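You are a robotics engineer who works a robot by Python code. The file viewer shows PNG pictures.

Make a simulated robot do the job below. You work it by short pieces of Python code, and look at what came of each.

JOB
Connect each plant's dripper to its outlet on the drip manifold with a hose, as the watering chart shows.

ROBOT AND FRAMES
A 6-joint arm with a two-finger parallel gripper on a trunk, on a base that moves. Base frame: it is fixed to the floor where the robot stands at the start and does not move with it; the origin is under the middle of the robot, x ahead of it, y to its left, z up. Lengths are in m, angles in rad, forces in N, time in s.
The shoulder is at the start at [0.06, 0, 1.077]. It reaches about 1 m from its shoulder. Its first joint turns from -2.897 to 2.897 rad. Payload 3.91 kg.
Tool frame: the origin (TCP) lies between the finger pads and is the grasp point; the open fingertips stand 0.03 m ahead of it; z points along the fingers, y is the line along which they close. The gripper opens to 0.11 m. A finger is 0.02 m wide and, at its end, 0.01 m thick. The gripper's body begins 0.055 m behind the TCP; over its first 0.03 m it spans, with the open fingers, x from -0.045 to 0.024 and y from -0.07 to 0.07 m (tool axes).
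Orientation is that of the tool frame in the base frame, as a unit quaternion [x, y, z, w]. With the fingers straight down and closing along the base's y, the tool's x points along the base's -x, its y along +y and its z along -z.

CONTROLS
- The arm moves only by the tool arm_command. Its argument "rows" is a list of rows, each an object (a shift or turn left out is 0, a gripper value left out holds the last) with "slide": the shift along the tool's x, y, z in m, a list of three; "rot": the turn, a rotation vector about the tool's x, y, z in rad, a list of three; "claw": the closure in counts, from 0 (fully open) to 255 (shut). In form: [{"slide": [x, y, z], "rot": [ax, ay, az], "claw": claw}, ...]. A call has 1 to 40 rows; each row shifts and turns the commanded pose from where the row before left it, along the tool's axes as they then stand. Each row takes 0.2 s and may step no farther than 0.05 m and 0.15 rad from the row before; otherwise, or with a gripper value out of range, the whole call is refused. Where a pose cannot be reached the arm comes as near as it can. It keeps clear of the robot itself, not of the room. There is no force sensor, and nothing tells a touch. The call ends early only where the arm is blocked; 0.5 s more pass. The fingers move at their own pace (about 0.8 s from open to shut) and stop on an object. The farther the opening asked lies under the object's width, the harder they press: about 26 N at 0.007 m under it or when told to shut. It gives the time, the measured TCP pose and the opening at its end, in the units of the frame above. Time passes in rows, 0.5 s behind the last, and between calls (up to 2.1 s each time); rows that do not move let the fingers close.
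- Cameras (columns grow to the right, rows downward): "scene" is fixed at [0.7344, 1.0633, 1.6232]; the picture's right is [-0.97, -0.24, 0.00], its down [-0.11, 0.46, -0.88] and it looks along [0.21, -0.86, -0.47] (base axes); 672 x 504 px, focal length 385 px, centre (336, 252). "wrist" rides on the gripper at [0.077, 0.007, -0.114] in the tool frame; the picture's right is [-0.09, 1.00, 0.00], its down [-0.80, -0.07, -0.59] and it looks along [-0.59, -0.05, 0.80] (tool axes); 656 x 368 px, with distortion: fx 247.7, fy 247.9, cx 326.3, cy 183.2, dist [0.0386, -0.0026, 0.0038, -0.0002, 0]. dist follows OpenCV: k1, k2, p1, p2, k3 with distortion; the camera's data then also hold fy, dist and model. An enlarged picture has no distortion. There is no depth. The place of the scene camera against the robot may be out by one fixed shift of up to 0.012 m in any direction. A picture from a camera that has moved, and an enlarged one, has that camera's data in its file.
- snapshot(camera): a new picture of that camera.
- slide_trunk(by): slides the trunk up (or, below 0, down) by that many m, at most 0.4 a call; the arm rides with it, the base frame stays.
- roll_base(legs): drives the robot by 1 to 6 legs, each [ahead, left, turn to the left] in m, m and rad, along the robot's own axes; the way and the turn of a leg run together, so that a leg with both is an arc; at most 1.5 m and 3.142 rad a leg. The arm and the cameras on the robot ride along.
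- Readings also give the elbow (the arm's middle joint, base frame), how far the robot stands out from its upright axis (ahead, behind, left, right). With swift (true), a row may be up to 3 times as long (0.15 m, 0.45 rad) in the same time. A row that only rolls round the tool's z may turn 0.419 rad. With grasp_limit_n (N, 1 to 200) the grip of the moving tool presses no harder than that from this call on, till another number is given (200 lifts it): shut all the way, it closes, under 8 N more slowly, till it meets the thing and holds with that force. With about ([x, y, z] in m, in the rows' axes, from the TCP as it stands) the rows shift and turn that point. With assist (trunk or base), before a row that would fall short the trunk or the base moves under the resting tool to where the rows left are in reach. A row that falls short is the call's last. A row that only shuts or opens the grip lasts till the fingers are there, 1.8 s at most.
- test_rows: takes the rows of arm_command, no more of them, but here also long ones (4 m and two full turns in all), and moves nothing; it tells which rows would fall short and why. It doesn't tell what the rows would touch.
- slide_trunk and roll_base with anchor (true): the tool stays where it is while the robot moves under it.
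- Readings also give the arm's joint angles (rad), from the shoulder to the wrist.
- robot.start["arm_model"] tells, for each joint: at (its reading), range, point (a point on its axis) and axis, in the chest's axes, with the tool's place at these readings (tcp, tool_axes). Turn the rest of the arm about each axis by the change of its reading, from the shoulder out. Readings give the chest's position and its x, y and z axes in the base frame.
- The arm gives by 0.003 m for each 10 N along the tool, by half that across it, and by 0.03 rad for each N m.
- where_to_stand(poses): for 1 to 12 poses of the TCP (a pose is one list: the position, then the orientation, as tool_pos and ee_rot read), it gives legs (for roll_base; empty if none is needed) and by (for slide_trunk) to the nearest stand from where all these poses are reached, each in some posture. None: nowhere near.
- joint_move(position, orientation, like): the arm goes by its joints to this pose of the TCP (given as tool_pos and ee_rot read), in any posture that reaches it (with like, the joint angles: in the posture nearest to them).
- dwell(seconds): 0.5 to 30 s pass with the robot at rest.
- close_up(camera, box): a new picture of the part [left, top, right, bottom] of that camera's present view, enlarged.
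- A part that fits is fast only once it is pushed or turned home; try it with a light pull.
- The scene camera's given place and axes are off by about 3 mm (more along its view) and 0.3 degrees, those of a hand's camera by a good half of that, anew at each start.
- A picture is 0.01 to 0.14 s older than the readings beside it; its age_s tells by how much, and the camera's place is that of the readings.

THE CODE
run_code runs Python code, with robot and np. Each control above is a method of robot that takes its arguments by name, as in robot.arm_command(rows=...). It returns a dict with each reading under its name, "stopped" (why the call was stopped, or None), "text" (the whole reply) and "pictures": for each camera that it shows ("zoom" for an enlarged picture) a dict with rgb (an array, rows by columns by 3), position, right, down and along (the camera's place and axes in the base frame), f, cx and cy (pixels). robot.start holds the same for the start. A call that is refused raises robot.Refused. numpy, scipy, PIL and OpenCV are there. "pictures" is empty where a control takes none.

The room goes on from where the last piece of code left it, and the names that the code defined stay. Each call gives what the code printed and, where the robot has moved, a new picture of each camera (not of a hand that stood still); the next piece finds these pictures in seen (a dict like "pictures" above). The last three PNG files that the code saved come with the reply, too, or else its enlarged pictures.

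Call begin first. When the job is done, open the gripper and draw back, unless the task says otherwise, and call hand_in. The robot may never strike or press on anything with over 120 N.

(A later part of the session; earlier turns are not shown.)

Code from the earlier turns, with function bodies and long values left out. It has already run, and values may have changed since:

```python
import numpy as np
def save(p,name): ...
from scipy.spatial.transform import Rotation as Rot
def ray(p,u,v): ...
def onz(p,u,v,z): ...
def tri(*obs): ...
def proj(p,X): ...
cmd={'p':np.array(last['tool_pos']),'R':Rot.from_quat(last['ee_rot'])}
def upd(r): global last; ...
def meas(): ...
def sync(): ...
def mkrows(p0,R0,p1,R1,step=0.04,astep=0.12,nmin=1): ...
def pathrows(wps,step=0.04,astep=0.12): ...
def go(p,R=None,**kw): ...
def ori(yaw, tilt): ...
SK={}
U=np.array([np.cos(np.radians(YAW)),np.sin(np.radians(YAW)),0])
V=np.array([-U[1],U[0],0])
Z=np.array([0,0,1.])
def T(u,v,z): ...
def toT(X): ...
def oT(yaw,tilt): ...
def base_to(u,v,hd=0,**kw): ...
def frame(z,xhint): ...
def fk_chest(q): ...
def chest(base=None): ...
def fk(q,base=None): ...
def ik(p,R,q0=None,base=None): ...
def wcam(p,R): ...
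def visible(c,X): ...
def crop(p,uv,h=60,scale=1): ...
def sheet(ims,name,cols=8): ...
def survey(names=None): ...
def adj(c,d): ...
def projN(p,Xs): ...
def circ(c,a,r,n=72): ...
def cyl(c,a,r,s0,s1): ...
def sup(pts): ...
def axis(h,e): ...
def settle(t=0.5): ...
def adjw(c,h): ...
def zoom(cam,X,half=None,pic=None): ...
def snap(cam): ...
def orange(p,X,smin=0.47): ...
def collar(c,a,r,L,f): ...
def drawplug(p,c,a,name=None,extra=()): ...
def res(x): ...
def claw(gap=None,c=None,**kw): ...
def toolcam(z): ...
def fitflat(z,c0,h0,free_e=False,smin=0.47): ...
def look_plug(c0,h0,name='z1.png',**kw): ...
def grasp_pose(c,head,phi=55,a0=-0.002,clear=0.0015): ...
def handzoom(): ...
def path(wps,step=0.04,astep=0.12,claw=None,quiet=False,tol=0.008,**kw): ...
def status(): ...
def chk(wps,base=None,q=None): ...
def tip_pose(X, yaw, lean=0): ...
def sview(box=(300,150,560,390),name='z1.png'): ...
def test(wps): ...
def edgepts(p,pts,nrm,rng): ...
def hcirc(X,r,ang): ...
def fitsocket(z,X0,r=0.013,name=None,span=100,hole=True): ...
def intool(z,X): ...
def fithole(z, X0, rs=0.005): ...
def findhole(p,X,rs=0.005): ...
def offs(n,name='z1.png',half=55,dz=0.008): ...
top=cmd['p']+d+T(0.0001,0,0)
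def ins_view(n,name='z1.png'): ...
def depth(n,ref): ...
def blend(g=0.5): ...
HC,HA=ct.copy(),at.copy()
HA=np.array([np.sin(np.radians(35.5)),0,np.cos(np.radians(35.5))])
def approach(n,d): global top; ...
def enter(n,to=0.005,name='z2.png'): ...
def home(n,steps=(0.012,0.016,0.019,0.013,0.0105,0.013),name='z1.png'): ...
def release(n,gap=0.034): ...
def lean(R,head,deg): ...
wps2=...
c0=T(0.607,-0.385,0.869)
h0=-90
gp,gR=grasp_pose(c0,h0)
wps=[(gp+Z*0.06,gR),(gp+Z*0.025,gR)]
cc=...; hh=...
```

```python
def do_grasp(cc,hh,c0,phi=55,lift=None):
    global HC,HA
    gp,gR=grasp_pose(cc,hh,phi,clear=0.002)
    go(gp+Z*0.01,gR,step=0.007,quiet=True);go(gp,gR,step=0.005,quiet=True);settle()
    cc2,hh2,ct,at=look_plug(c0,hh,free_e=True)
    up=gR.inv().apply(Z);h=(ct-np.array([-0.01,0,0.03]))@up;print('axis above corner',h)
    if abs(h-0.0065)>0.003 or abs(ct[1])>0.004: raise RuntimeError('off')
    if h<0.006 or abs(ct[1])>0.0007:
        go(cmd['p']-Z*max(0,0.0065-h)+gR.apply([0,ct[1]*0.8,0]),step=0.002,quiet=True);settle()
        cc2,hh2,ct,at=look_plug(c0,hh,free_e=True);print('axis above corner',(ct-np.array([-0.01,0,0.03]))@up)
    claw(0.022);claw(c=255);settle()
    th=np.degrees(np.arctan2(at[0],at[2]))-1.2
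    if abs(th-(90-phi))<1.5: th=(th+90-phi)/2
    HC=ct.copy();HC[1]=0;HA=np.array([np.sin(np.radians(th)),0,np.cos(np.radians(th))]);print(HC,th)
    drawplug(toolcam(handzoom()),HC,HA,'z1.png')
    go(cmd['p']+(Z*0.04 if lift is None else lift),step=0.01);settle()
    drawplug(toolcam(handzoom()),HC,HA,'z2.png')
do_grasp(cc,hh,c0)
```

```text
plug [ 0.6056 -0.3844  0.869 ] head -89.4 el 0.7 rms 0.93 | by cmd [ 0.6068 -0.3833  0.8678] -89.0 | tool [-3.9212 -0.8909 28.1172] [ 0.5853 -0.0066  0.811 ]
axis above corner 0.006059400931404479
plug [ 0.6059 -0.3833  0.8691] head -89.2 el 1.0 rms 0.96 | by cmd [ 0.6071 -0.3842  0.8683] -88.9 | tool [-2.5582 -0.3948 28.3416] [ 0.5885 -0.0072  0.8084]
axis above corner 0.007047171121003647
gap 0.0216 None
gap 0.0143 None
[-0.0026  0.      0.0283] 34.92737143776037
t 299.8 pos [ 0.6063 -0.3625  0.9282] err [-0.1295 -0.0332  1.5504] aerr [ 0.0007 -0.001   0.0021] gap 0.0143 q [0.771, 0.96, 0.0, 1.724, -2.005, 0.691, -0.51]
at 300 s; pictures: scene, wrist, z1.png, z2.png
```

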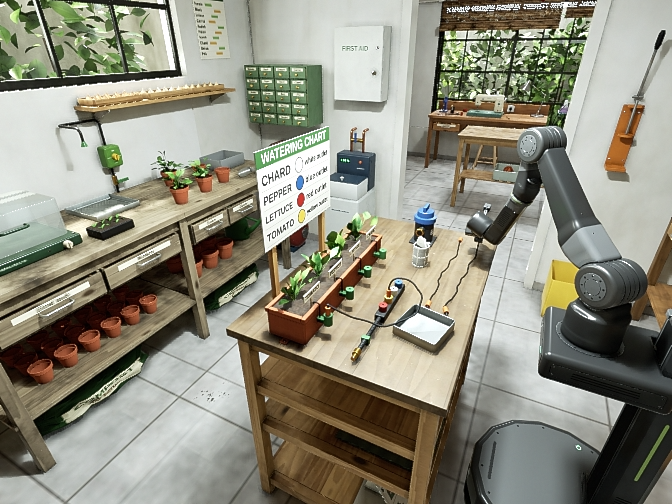

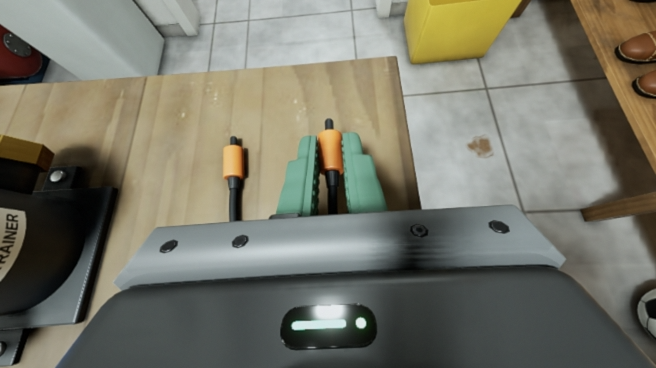

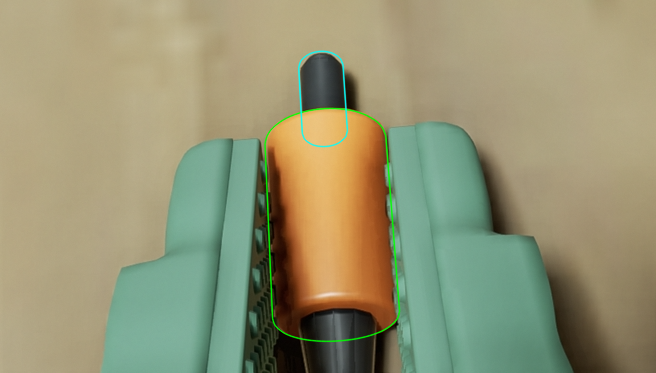

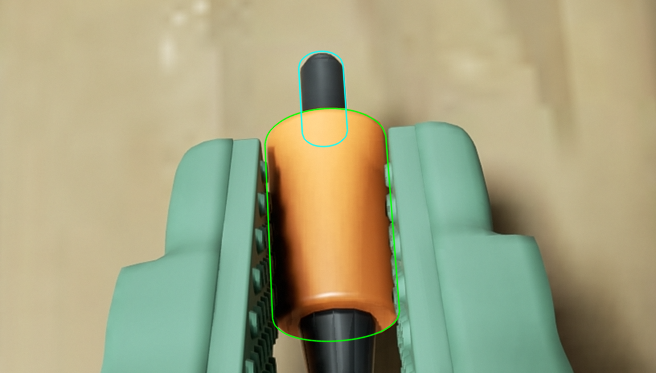

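```python
wps=[(T(0.607,-0.3,1.08),oT(90,-35)),(T(0.607,-0.2,1.25),oT(90,-5)),(T(0.60,-0.1,1.37),lean(oT(90,12),-30,10)),(T(0.59,-0.02,1.375),oT(30,22)),(T(0.59,0.0,1.37),oT(-30,24)),(T(0.62,-0.03,1.355),oT(-85,22)),(T(0.68,-0.10,1.34),oT(-105,22))]
chk(wps)
if test(wps):
    path(wps[:3],step=0.018,astep=0.07);settle(1);sview((330,80,620,380),'z1.png');blend()
    path(wps[3:],step=0.015,astep=0.05);settle(1.5);sview((330,80,620,380),'z2.png');blend()
```

```text
[ 0.607 -0.3    1.08 ] q [ 0.59  0.58  0.    1.62 -0.79  0.73 -1.62] err 0.0000 margin 0.91 dq 0.65
[ 0.607 -0.2    1.25 ] q [ 0.55  0.39  0.    1.16 -0.08  1.54 -2.13] err 0.0000 margin 0.46 dq 0.35
[ 0.6  -0.1   1.37] q [ 0.49  0.24  0.    0.98  0.18  1.84 -2.02] err 0.0000 margin 0.17 dq 0.15
[ 0.59  -0.02   1.375] q [ 0.38  0.06  0.    1.17  0.3   1.67 -0.84] err 0.0000 margin 0.18 dq 0.24
[ 0.59 -0.    1.37] q [ 0.07 -0.04  0.    1.36 -0.18  1.44  0.44] err 0.0000 margin 0.42 dq 0.27
[ 0.62  -0.03   1.355] q [ 0.05  0.17  0.    1.23 -0.38  1.68  1.38] err 0.0000 margin 0.33 dq 0.26
[ 0.68 -0.1   1.34] q [ 0.19  0.42  0.    0.97 -0.39  1.76  1.57] err 0.0000 margin 0.24 dq 0.25
17 every row is in reach
t 306.9 pos [ 0.5997 -0.1018  1.3715] err [-0.3276 -1.8125  1.5   ] aerr [0.0022 0.0001 0.0006] gap 0.0143 q [0.492, 0.248, 0.0, 0.97, 0.187, 1.847, -2.023]
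t 325.9 pos [ 0.6825 -0.0993  1.3394] err [ 2.5329  0.6912 -0.6   ] aerr [-0.0009 -0.0025 -0.0039] gap 0.0143 q [0.192, 0.422, 0.0, 0.967, -0.391, 1.761, 1.569]
at 329 s; pictures: scene, wrist, z1.png, z2.png
```

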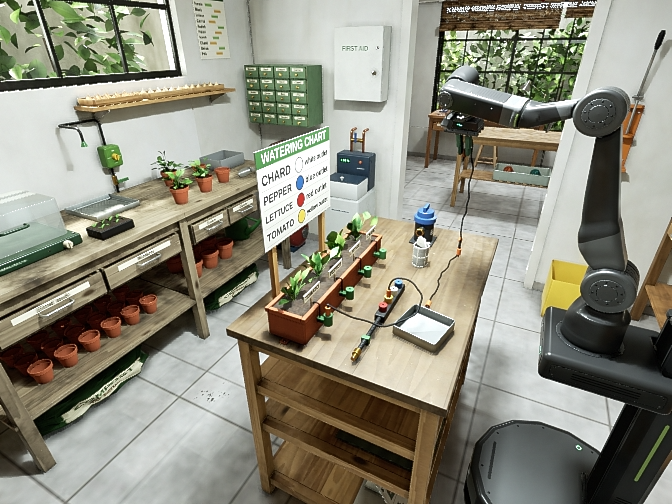

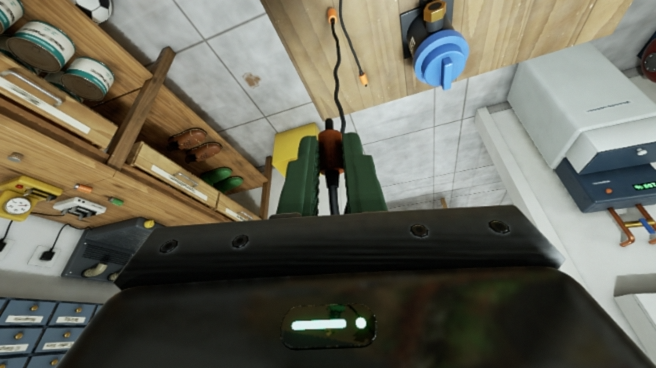

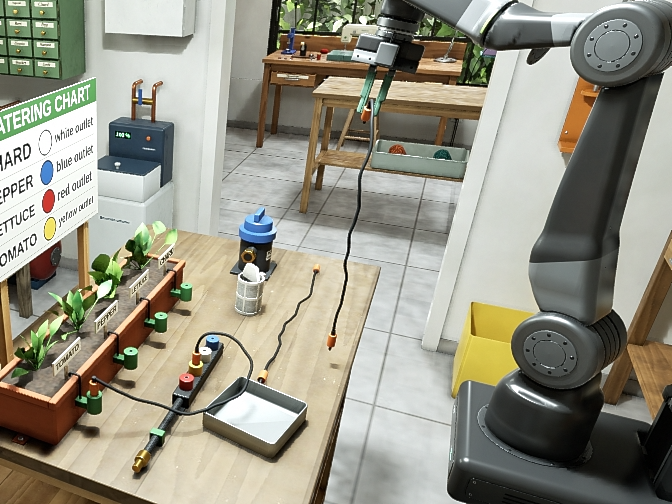

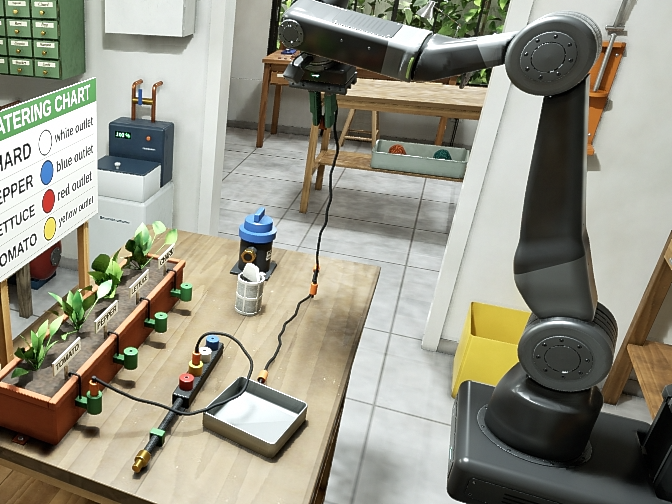

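```python
w=snap('wrist');s_=snap('scene')
X,e=tri((w,332,14),(s_,459,252));print(toT(X),e)
save(zoom('scene',X),'z1.png')
```

```text
[ 0.6629 -0.2233  0.899 ] [0.0007 0.0007]
at 330 s; pictures: z1.png
```

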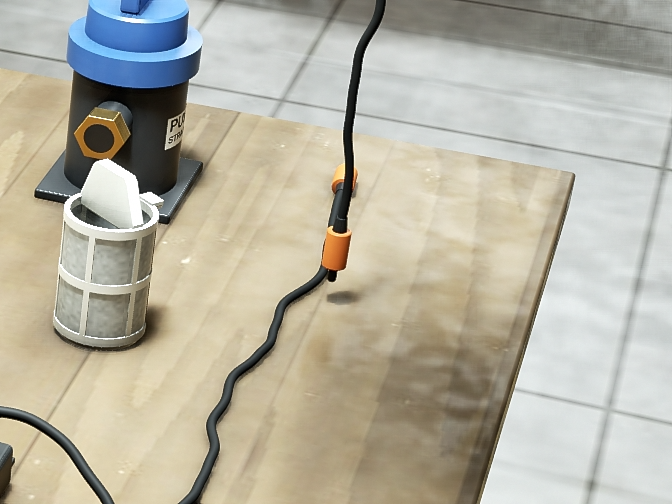

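```python
wps=[(T(0.645,-0.14,1.34),oT(-105,22)),(T(0.647,-0.135,1.325),oT(-105,22)),(T(0.66,-0.095,1.305),oT(-105,24)),(T(0.685,-0.03,1.265),oT(-106,30)),(T(0.72,0.035,1.205),oT(-108,35)),(T(0.765,0.105,1.115),oT(-112,35))]
chk(wps+[tip_pose(SK['white']+Z*0.05,-122)])
if test(wps):
    path(wps[:1],step=0.008,quiet=True);settle(1)
    path(wps[1:4],step=0.01,astep=0.05);sview((330,110,590,360),'z1.png')
    path(wps[4:],step=0.012,astep=0.05);sview((330,150,590,380),'z2.png');blend()
```

```text
[ 0.645 -0.14   1.34 ] q [ 0.29  0.37  0.    1.04 -0.39  1.71  1.48] err 0.0000 margin 0.30 dq 0.10
[ 0.647 -0.135  1.325] q [ 0.28  0.37  0.    1.08 -0.39  1.68  1.51] err 0.0000 margin 0.33 dq 0.05
[ 0.66  -0.095  1.305] q [ 0.18  0.36  0.    1.16 -0.42  1.65  1.63] err 0.0000 margin 0.36 dq 0.12
[ 0.685 -0.03   1.265] q [ 0.    0.4   0.    1.26 -0.5   1.63  1.85] err 0.0000 margin 0.38 dq 0.23
[0.72  0.035 1.205] q [-0.15  0.53  0.    1.28 -0.54  1.62  2.08] err 0.0000 margin 0.38 dq 0.23
[0.765 0.105 1.115] q [-0.25  0.73  0.    1.21 -0.48  1.59  2.29] err 0.0000 margin 0.40 dq 0.11
[0.811 0.173 1.006] q [-0.32  1.01  0.    0.99 -0.38  1.63  2.52] err 0.0000 margin 0.38 dq 0.14
7 every row is in reach
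t 336.9 pos [ 0.6836 -0.0295  1.2652] err [-1.4468  0.5102  0.2   ] aerr [ 0.0012 -0.002  -0.0027] gap 0.0143 q [0.005, 0.401, 0.0, 1.253, -0.501, 1.634, 1.85]
t 341.5 pos [0.7651 0.107  1.1144] err [ 0.1494  1.9626 -0.6   ] aerr [ 0.0041 -0.0009  0.0053] gap 0.0143 q [-0.25, 0.726, 0.0, 1.211, -0.482, 1.588, 2.283]
at 342 s; pictures: scene, wrist, z1.png, z2.png
```

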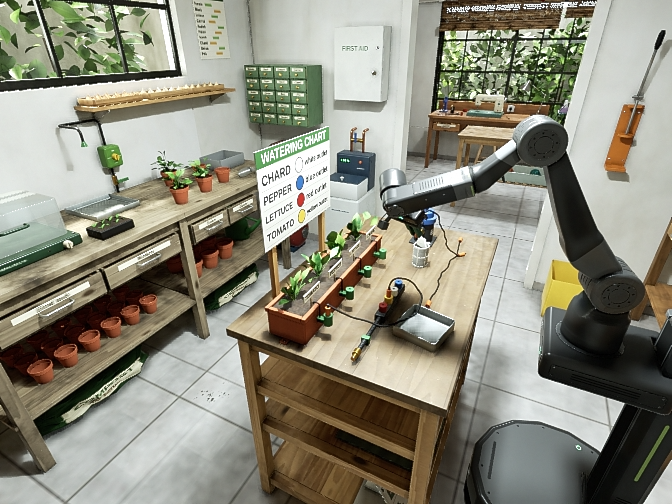

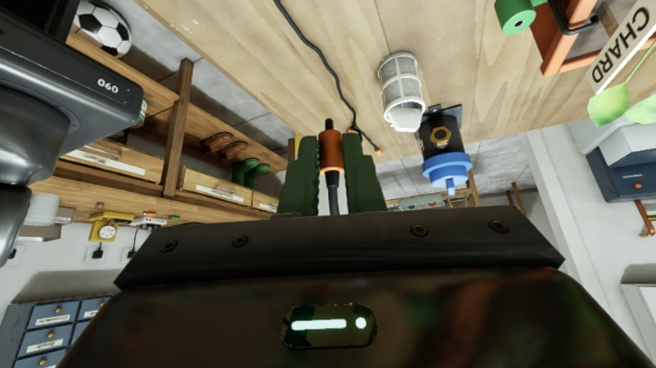

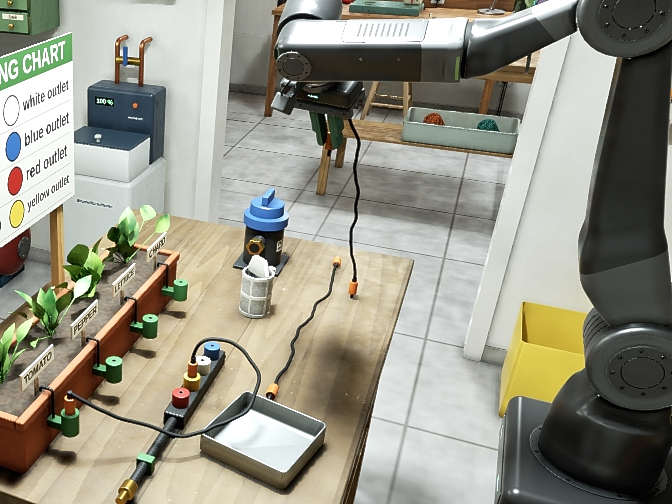

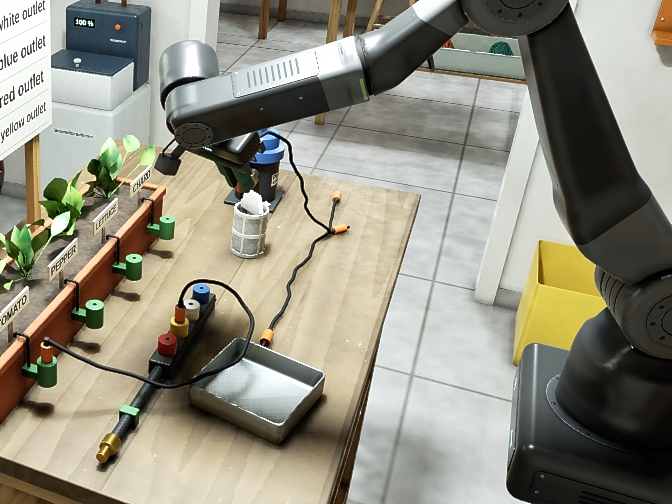

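```python
wps=[tip_pose(SK['white']+Z*0.08,-120),tip_pose(SK['white']+Z*0.03,-122)]
if test(wps):
    path(wps,step=0.012,astep=0.05);settle();blend()
    sview((330,180,540,360),'z2.png')
    d=offs('white',half=62,dz=0.015)
    save(zoom('scene',SK['white']+Z*0.03),'z3.png')
```

```text
3 every row is in reach
t 345.1 pos [0.8119 0.1729 0.9876] err [ 0.6875 -0.624   1.4422] aerr [-0.0057  0.0014 -0.0008] gap 0.0143 q [-0.316, 1.03, 0.0, 1.011, -0.382, 1.592, 2.532]
hole - tip (mm) [  0.063    0.8418 -30.6207] fit 0.24 vs map [ 0.4858 -0.8121  0.6062]
at 346 s; pictures: scene, wrist, z2.png, z1.png, z3.png
```

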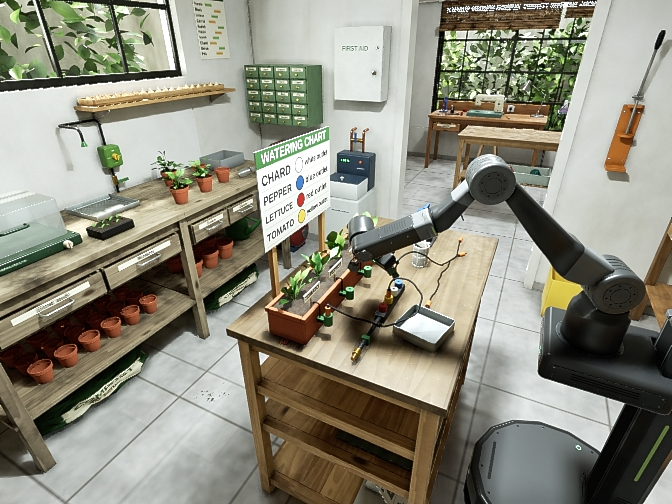

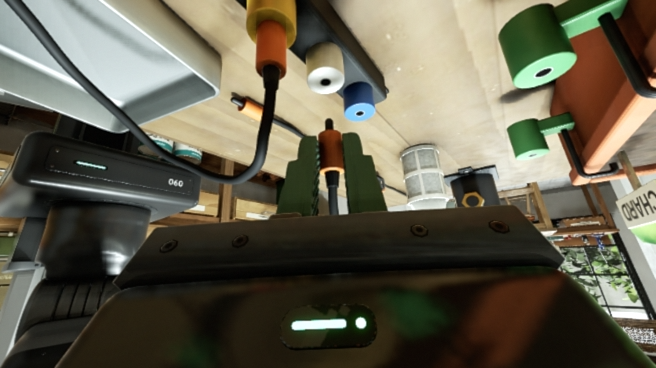

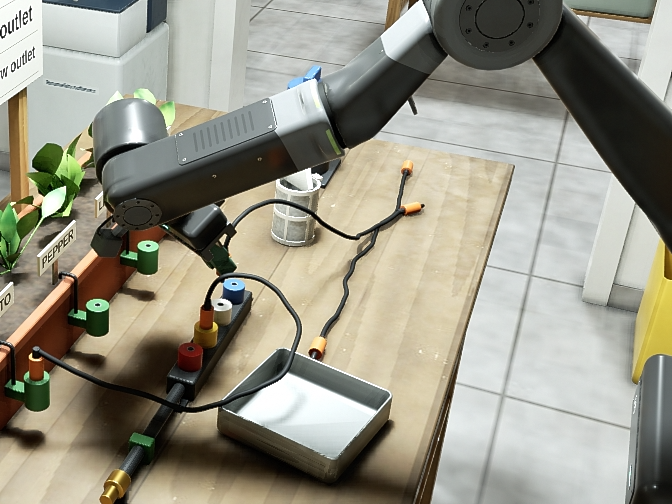

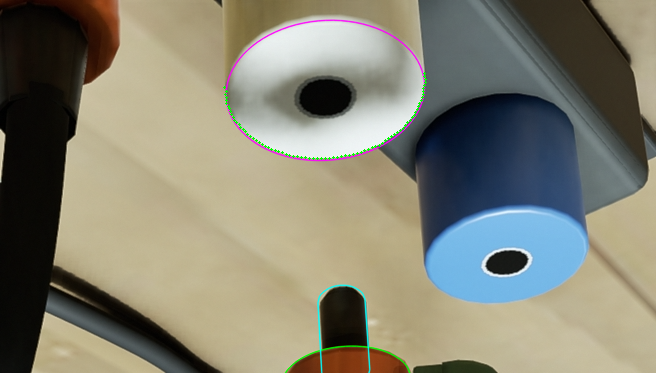

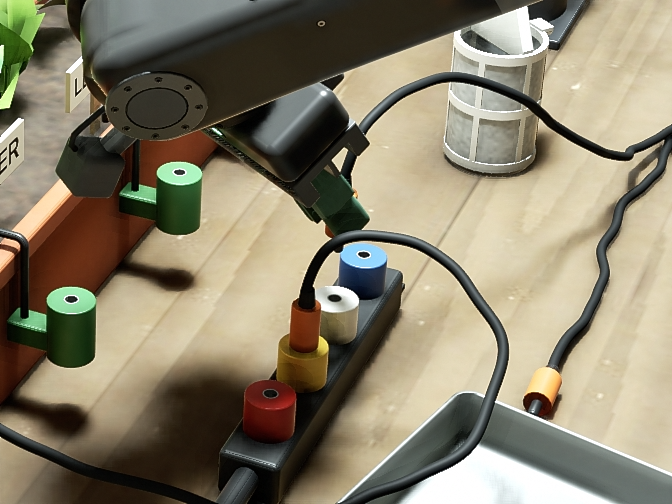

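```python
d=approach('white',d)
if np.linalg.norm(d[:2])<0.002:
    enter('white');save(zoom('scene',SK['white']+Z*0.03),'z3.png')
```

```text
hole - tip (mm) [ -0.3695  -0.2207 -10.4203] fit 0.26 vs map [ 0.6769 -1.0723  0.7403]
t 350.0 pos [0.8101 0.1716 0.9507] err [-1.2647 -2.1963 -0.1379] aerr [-0.0067  0.0066  0.0027] gap 0.0143 q [-0.316, 1.082, 0.0, 1.021, -0.384, 1.541, 2.555]
at 350 s; pictures: scene, wrist, z1.png, z2.png, z3.png
```

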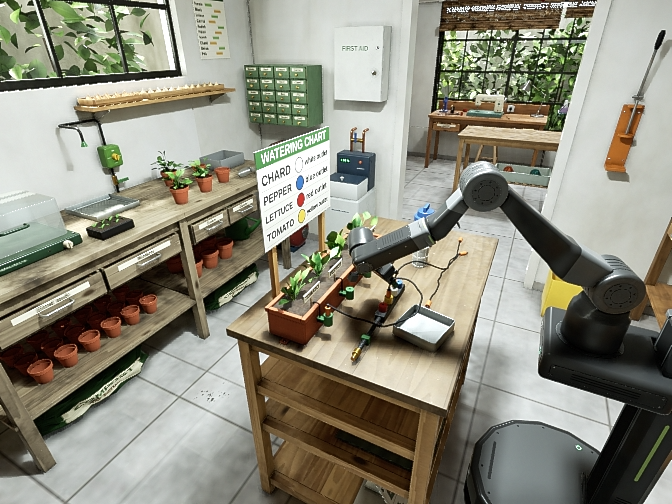

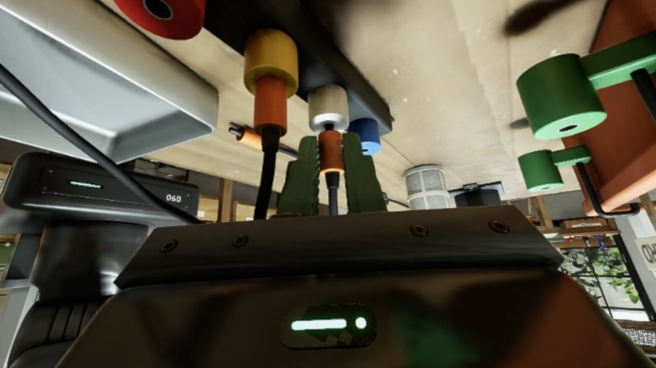

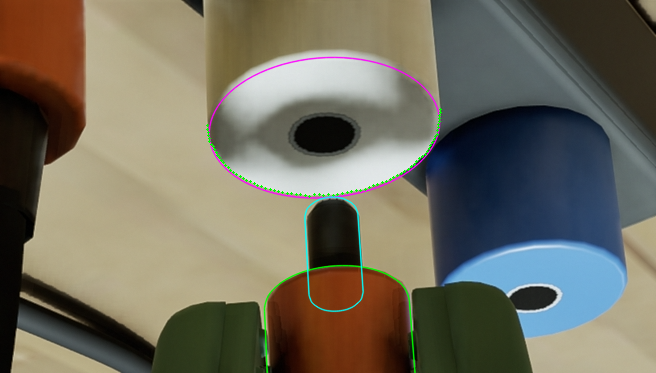

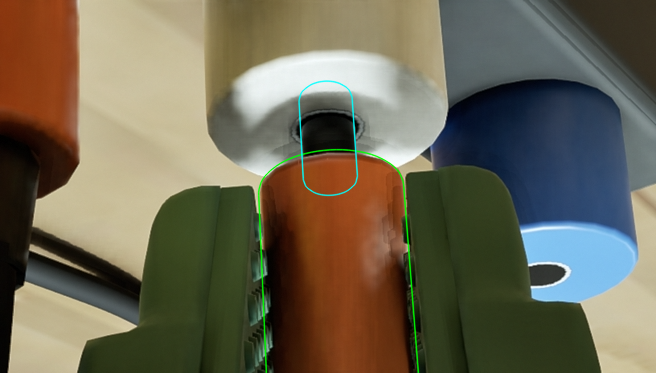

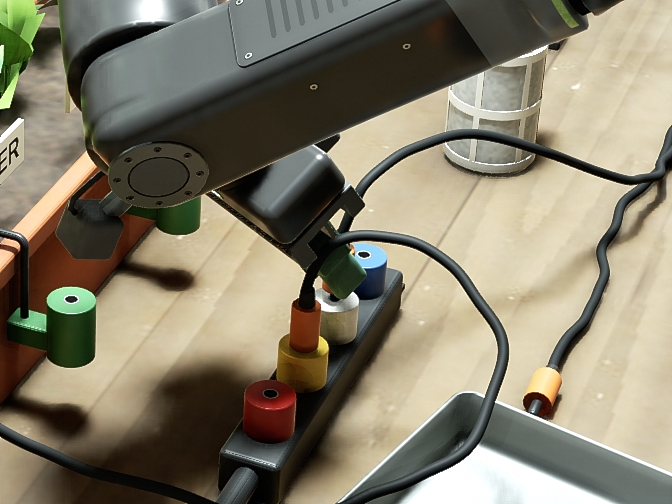

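```python
home('white');save(zoom('scene',SK['white']+Z*0.03),'z2.png')
```

```text
0.012 lag mm 3.7
0.016 lag mm 4.4
0.019 lag mm 7.2
0.013 lag mm 1.4
0.0105 lag mm -0.7
0.013 lag mm 1.7
at 361 s; pictures: scene, wrist, z1.png, z2.png
```

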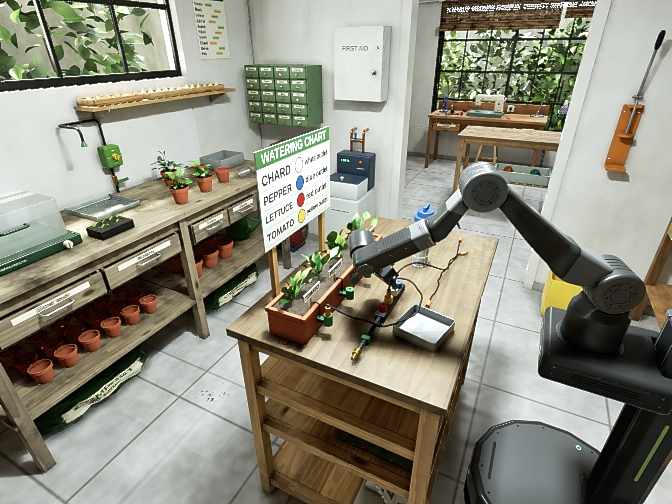

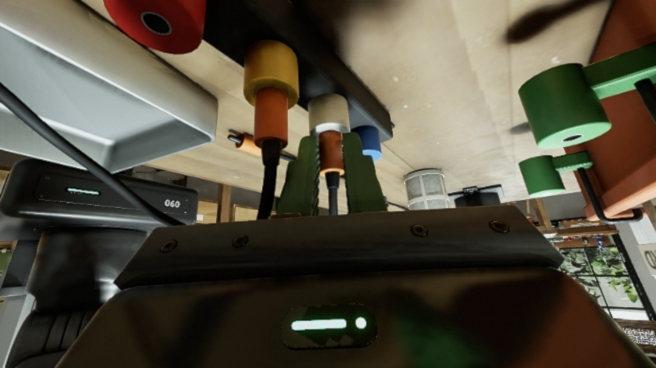

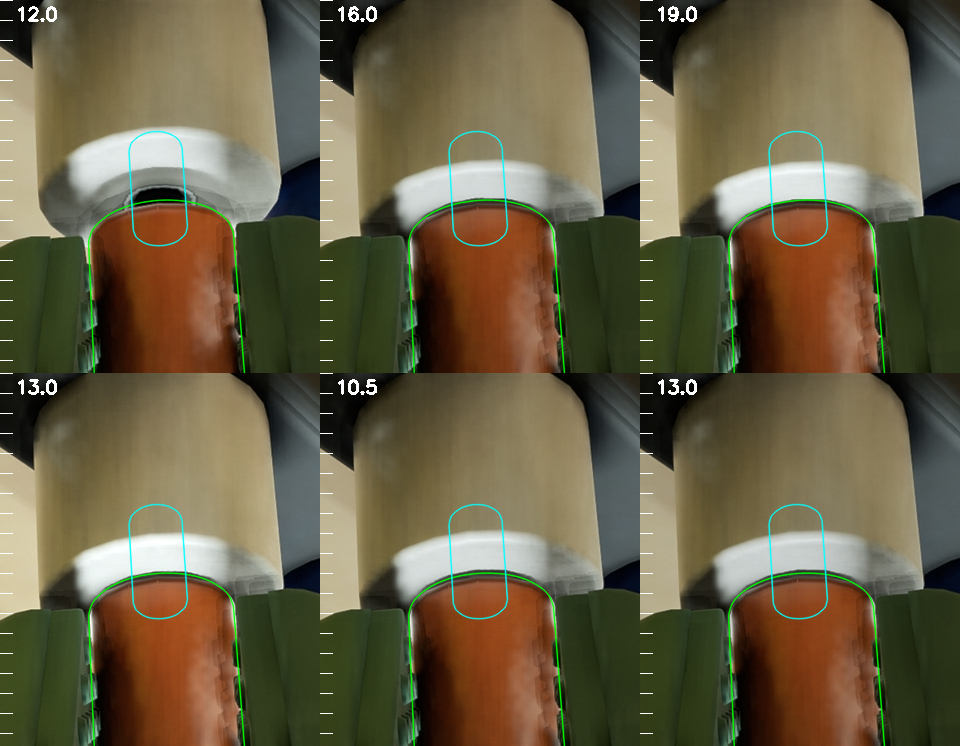

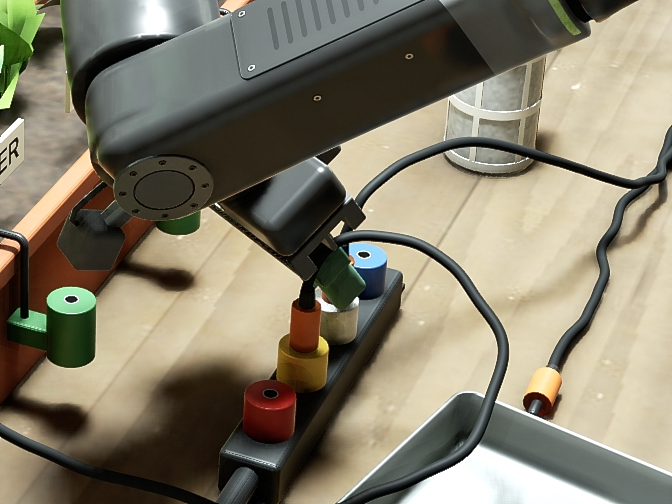

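```python
def release(n,gap=0.028,back=(0,0,-0.035)):
    go(top-Z*0.017,step=0.002,quiet=True,tol=0.012);go(top-Z*0.014,step=0.002,quiet=True,tol=0.012)
    claw(gap)
    go(cmd['p']+cmd['R'].apply(back),step=0.008,quiet=True);settle()
    save(zoom('wrist',SK[n]+Z*0.012),'z3.png')
release('white')
wps=[(cmd['p']+T(0.01,0.015,0.12),None),(T(0.74,0.05,1.2),oT(-30,10)),(T(0.68,-0.16,1.13),oT(30,-15))]
if test(wps): path(wps,step=0.03);settle();blend(0.7);sview((330,180,540,360),name='z1.png')
```

```text
gap 0.0283 None
11 every row is in reach
t 372.4 pos [ 0.6789 -0.1614  1.1288] err [-1.089  -1.4153 -1.2   ] aerr [-0.0009 -0.0024  0.001 ] gap 0.0281 q [0.372, 0.63, 0.0, 1.194, -0.204, 1.482, -0.864]
at 373 s; pictures: scene, wrist, z3.png, z1.png
```

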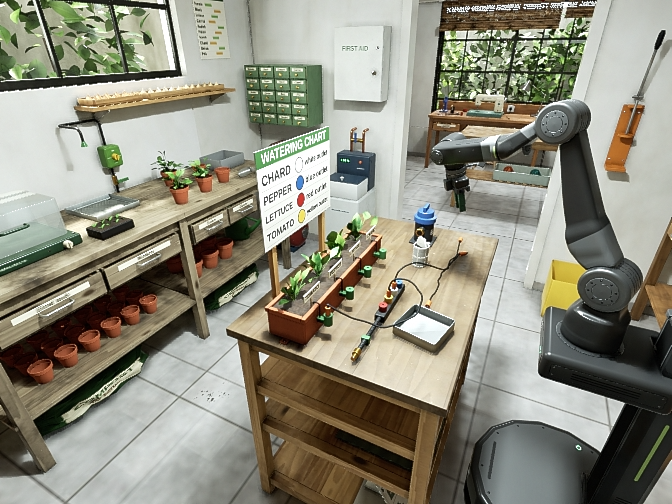

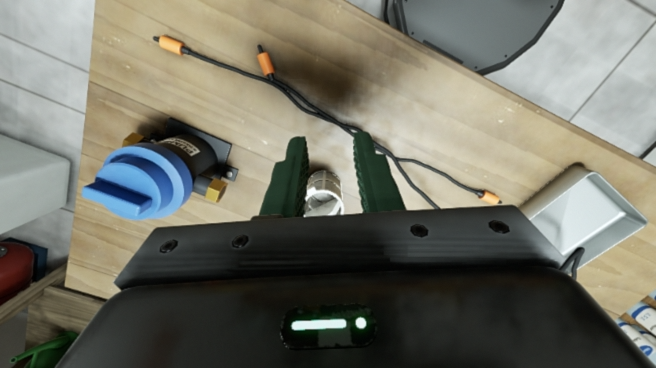

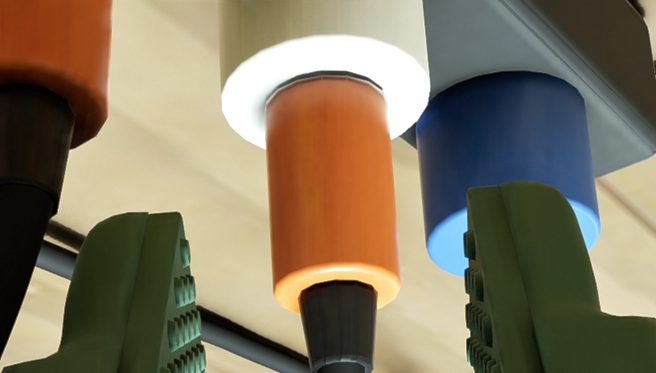

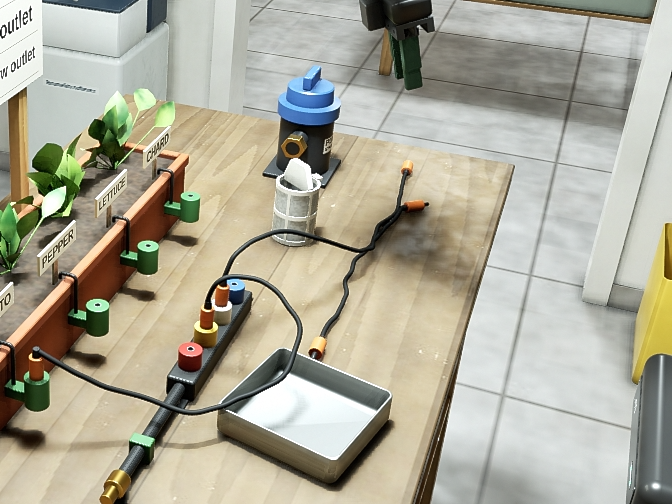

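```python
w=snap('wrist');c0=onz(w,265,63,0.869);print(toT(c0))
cc,hh,ct,at=look_plug(c0,-140,'z1.png',free_e=True)
save(zoom('scene',c0),'z2.png')
```

```text
[ 0.6537 -0.2781  0.869 ]
plug [ 0.6544 -0.2764  0.8697] head -136.9 el -0.2 rms 0.49 | by cmd [ 0.6541 -0.2768  0.869 ] -137.0 | tool [ 10.4434 -87.5649 272.1244] [ 0.9408 -0.2251  0.2535]
at 373 s; pictures: z1.png, z2.png
```

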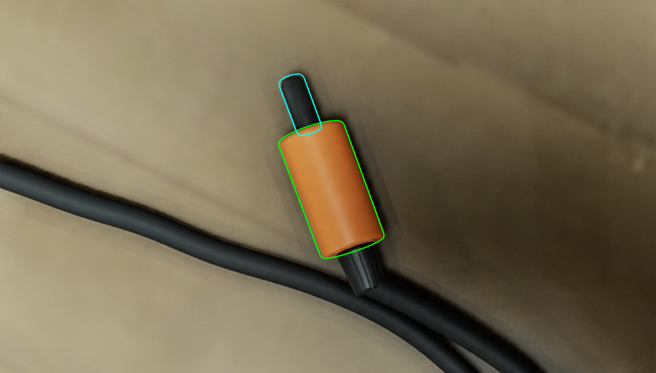

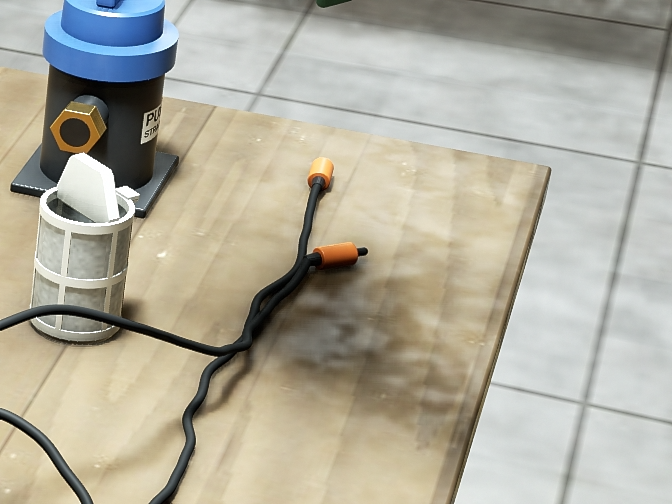

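```python
gp,gR=grasp_pose(cc,hh,phi=8,a0=-0.007,clear=0.002)
path([(gp+Z*0.1,gR),(gp+Z*0.03,gR)],step=0.025,claw=185);settle();blend(0.6)
cc,hh,ct,at=look_plug(cc,hh)
gp,gR=grasp_pose(cc,hh,phi=8,a0=-0.007,clear=0.002)
go(gp+Z*0.015,gR,step=0.007,quiet=True);go(gp,gR,step=0.005);settle()
drawplug(toolcam(handzoom()),HC,HA,'z2.png')
```

```text
t 375.6 pos [ 0.6541 -0.2751  0.9223] err [-0.8455  0.8778 -1.7715] aerr [ 0.0028  0.004  -0.0056] gap 0.0302 q [0.604, 0.934, 0.0, 1.274, -0.168, 0.976, -1.257]
plug [ 0.6527 -0.2766  0.8679] head -136.4 el -0.0 rms 1.7 | by cmd [ 0.6552 -0.2757  0.8676] -136.3 | tool [-7.9128 -0.73   54.8629] [ 0.9896 -0.0145  0.1432]
t 378.1 pos [ 0.6556 -0.2737  0.8959] err [-0.5343  1.1118  3.1644] aerr [ 0.0007 -0.0066  0.0004] gap 0.0305 q [0.604, 0.977, 0.0, 1.285, -0.169, 0.909, -1.262]
at 379 s; pictures: scene, wrist, z1.png, z2.png
```

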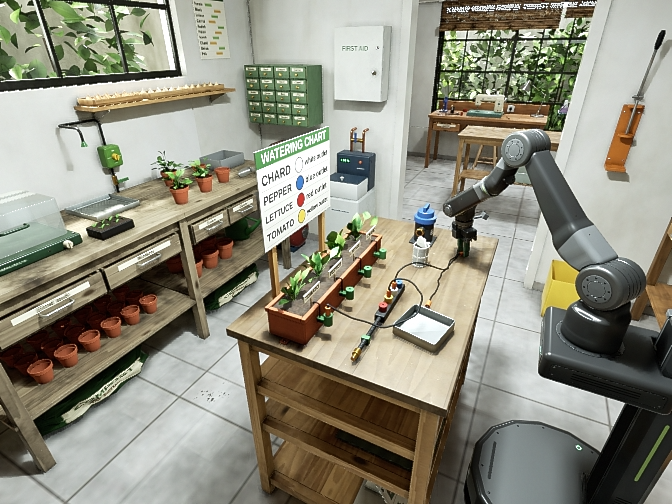

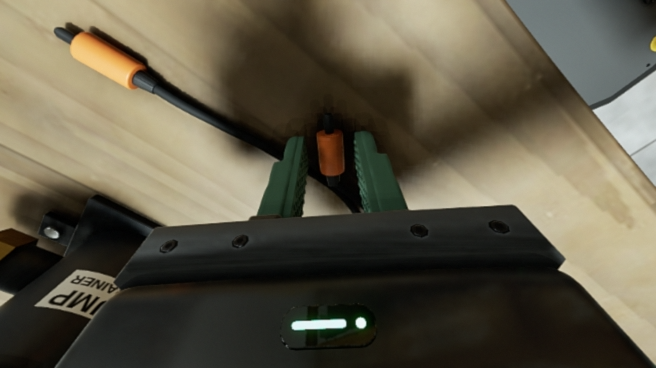

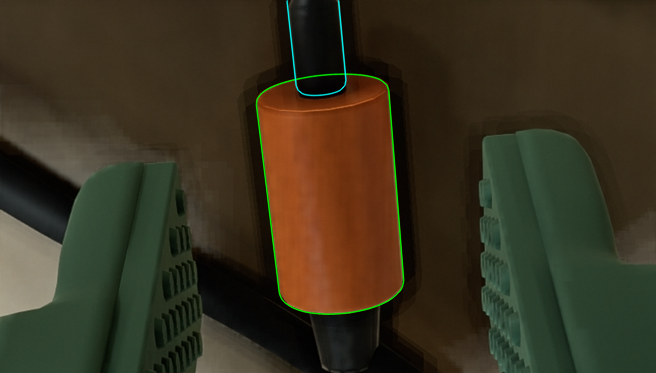

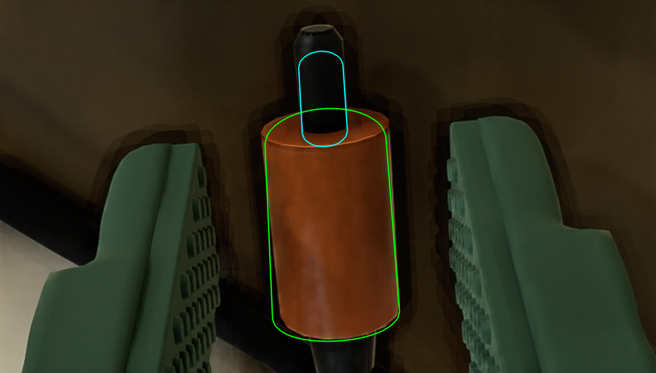

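```python
claw(c=255)
g2,R2=grasp_pose(T(0.615,-0.262,cc[2]),-90,phi=8,a0=-0.007,clear=0.0025)
path([(cmd['p']+Z*0.025,None),(g2+Z*0.025,R2)],step=0.008,astep=0.06,quiet=True);go(g2,R2,step=0.005);settle()
claw(0.04);go(g2+Z*0.06,step=0.015,quiet=True)
c0=T(0.615,-0.262,0.868);h0=-90
gp,gR=grasp_pose(c0,h0)
wps=[(gp+Z*0.07,gR),(gp+Z*0.03,gR)]
if test(wps):
    path(wps,step=0.02,astep=0.1);settle();blend(0.7)
    cc,hh,ct,at=look_plug(c0,h0,free_e=True)
    sview((350,190,560,370),name='z2.png')
```

```text
gap 0.0148 None
t 384.8 pos [ 0.613  -0.2607  0.894 ] err [-2.046   0.0305  0.7644] aerr [0.0005 0.0043 0.005 ] gap 0.0148 q [0.632, 0.888, 0.0, 1.501, -0.183, 0.679, -2.072]
gap 0.0397 None
4 every row is in reach
t 390.5 pos [ 0.6148 -0.2415  0.9166] err [-0.2189 -0.3326 -0.2988] aerr [-0.0028  0.0018  0.0057] gap 0.0397 q [0.534, 0.927, 0.0, 1.92, -1.901, 0.84, -0.34]
plug [ 0.6054 -0.2681  0.8677] head -83.9 el -0.1 rms 0.68 | by cmd [ 0.6063 -0.2669  0.8682] -84.0 | tool [-25.1921   8.4735  48.8574] [ 0.5663 -0.099   0.8184]
at 391 s; pictures: scene, wrist, z1.png, z2.png
```

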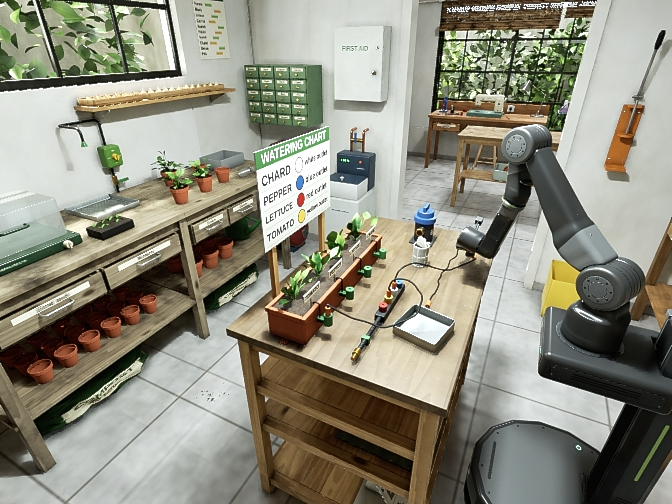

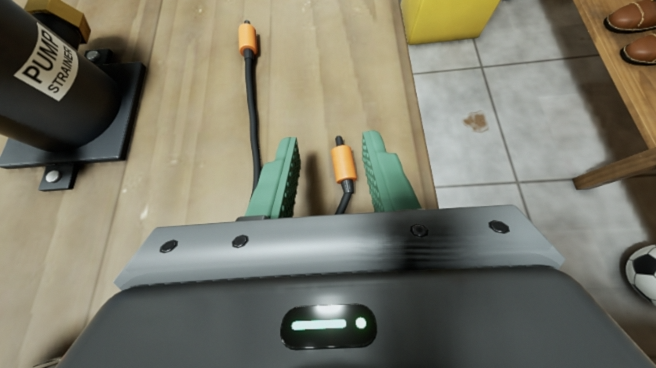

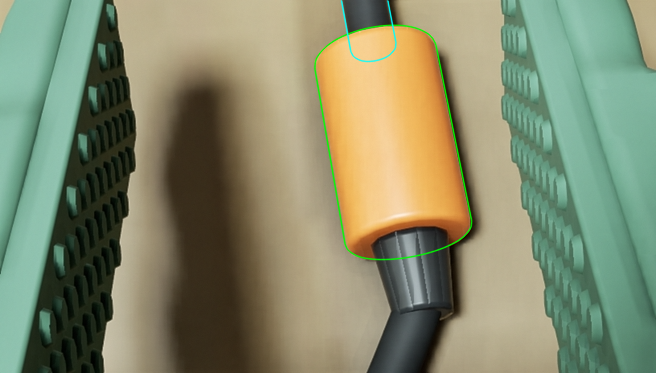

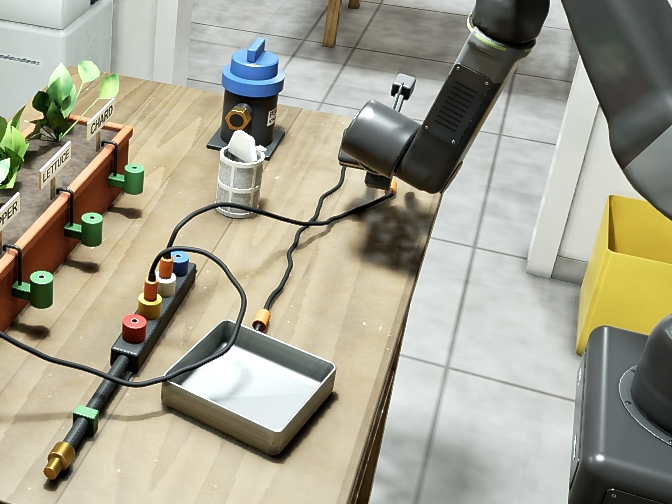

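```python
gp,gR=grasp_pose(cc,hh);go(gp+Z*0.02,gR,step=0.007,quiet=True);settle()
c0=cc.copy();cc,hh,ct,at=look_plug(c0,hh,free_e=True)
do_grasp(cc,hh,c0,lift=Z*0.04+V*0.01)
```

```text
plug [ 0.6058 -0.2673  0.869 ] head -83.9 el 1.2 rms 0.83 | by cmd [ 0.6064 -0.2671  0.8678] -83.7 | tool [-20.1723  -0.0684  39.7296] [ 0.5917 -0.0062  0.8063]
plug [ 0.6064 -0.268   0.8688] head -83.9 el 1.3 rms 1.08 | by cmd [ 0.6069 -0.2676  0.8665] -83.8 | tool [-4.6871 -0.451  29.4149] [0.5956 0.0025 0.8034]
axis above corner 0.004687663144259205
plug [ 0.6054 -0.2683  0.8684] head -83.9 el 0.9 rms 1.04 | by cmd [ 0.6068 -0.2675  0.8667] -83.8 | tool [-3.0964 -0.0319 28.1476] [0.5871 0.0015 0.8096]
axis above corner 0.006717571309934873
gap 0.0217 None
gap 0.0146 None
[-0.0031  0.      0.0281] 34.876181481395406
t 399.1 pos [ 0.6015 -0.2359  0.9257] err [-2.9828  0.3826  0.2777] aerr [ 0.0048  0.0003 -0.0015] gap 0.0146 q [0.592, 0.878, 0.0, 1.991, -2.086, 0.799, -0.29]
at 400 s; pictures: scene, wrist, z1.png, z2.png
```

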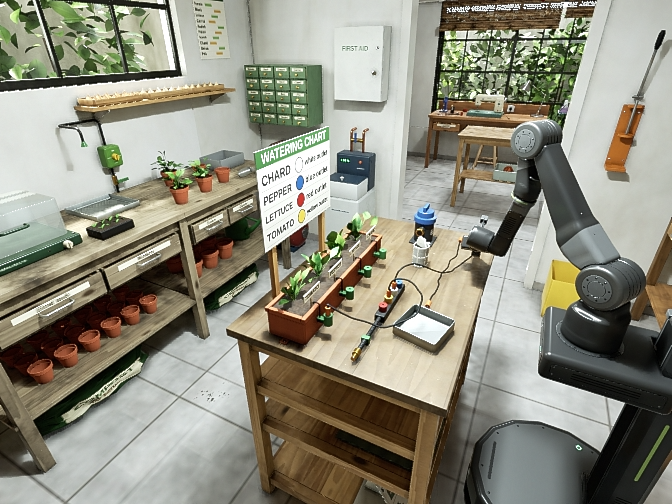

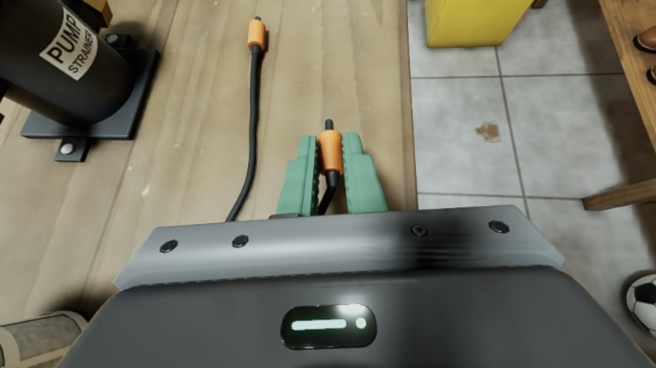

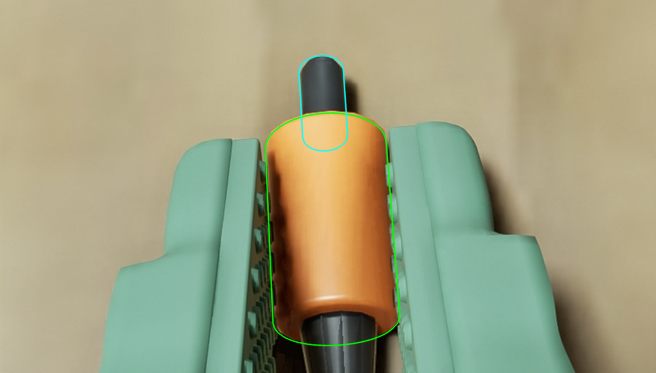

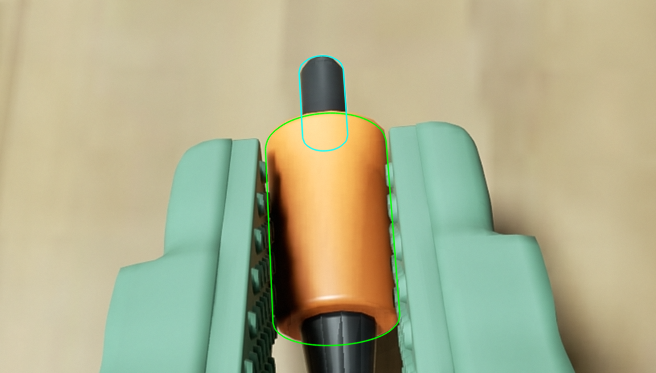

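```python
blend(0.6)
wps=[(T(0.60,-0.15,1.07),oT(85,-20)),(T(0.58,0.0,1.16),oT(60,20)),(T(0.60,0.08,1.2),oT(45,35)),(T(0.74,0.03,1.27),oT(50,33)),(T(0.87,-0.04,1.22),oT(60,35))]
chk(wps+[tip_pose(SK['chard']+Z*0.1,60),tip_pose(SK['chard']-Z*0.015,60)])
if test(wps):
    path(wps[:3],step=0.018,astep=0.07);sview((330,150,560,370),'z1.png');blend()
    path(wps[3:],step=0.015,astep=0.07);sview((300,130,540,360),'z2.png');blend()
```

```text
[ 0.6  -0.15  1.07] q [ 0.37  0.44  0.    1.73 -0.43  0.91 -1.59] err 0.0000 margin 0.66 dq 0.69
[0.58 0.   1.16] q [ 0.37  0.18  0.    1.63  0.36  1.29 -1.51] err 0.0000 margin 0.71 dq 0.23
[0.6  0.08 1.2 ] q [ 0.25  0.03  0.    1.69  0.57  1.14 -1.21] err 0.0000 margin 0.87 dq 0.30
[0.74 0.03 1.27] q [ 0.27  0.36  0.    1.14  0.53  1.41 -1.17] err 0.0000 margin 0.60 dq 0.29
[ 0.87 -0.04  1.22] q [ 0.35  0.78  0.    0.64  0.6   1.6  -1.34] err 0.0000 margin 0.41 dq 0.29
[ 0.908 -0.059  1.081] q [ 0.35  0.96  0.    0.68  0.61  1.41 -1.48] err 0.0000 margin 0.51 dq 0.10
[ 0.908 -0.059  0.966] q [ 0.36  1.09  0.    0.77  0.64  1.24 -1.61] err 0.0000 margin 0.74 dq 0.17
11 every row is in reach
t 406.3 pos [0.6019 0.0802 1.2019] err [1.8739 0.2489 1.9   ] aerr [-0.0013  0.0025 -0.0044] gap 0.0146 q [0.253, 0.04, 0.0, 1.682, 0.572, 1.147, -1.206]
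t 411.8 pos [ 0.8688 -0.0408  1.2211] err [-1.154  -0.7978  1.1   ] aerr [-0.0006 -0.0074 -0.0019] gap 0.0146 q [0.354, 0.77, 0.0, 0.648, 0.604, 1.593, -1.351]
at 413 s; pictures: scene, wrist, z1.png, z2.png
```

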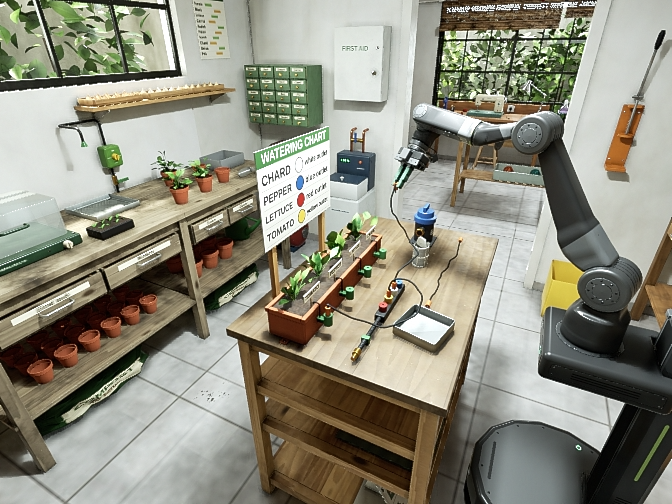

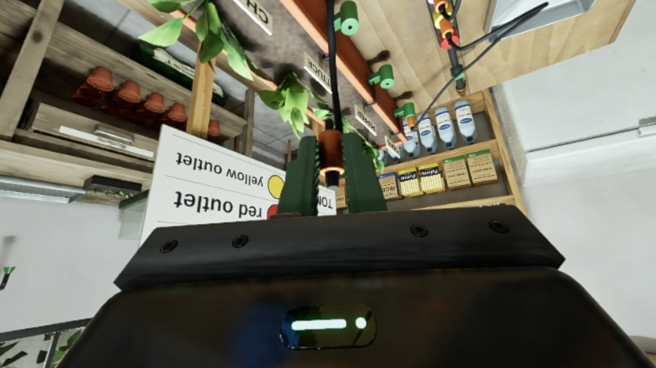

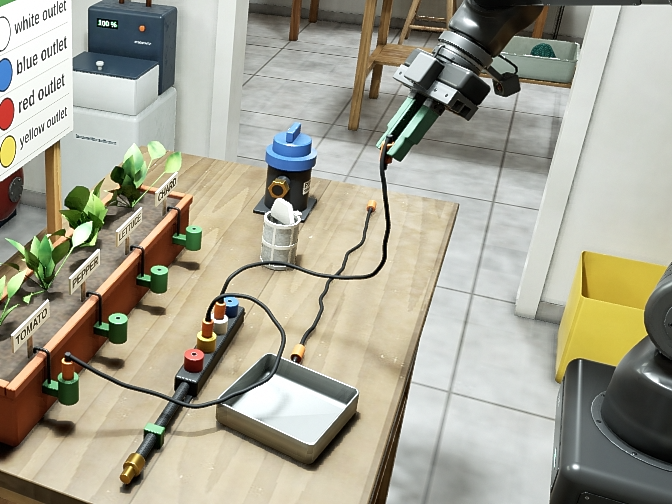

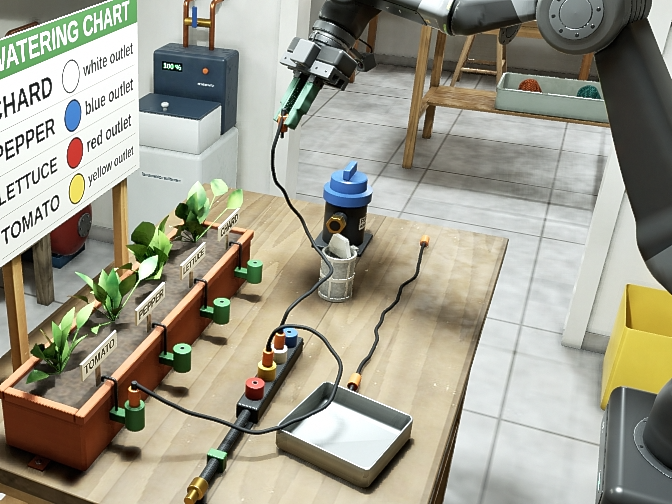

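```python
go(*tip_pose(SK['chard']+Z*0.15+V*0.02-U*0.02,60),step=0.01);sview((320,170,500,340),'z1.png')
go(*tip_pose(SK['chard']+Z*0.08+V*0.01-U*0.01,60),step=0.01);sview((320,170,500,340),'z2.png')
```

```text
t 415.0 pos [ 0.8872 -0.0385  1.1304] err [-0.4049  0.2299 -0.2403] aerr [ 0.0018  0.0005 -0.0023] gap 0.0146 q [0.339, 0.857, 0.0, 0.74, 0.602, 1.447, -1.435]
t 417.8 pos [ 0.8985 -0.0483  1.06  ] err [ 0.8914  0.4196 -0.6403] aerr [ 0.0005  0.002  -0.0003] gap 0.0145 q [0.349, 0.949, 0.0, 0.763, 0.614, 1.356, -1.51]
at 418 s; pictures: scene, wrist, z1.png, z2.png
```

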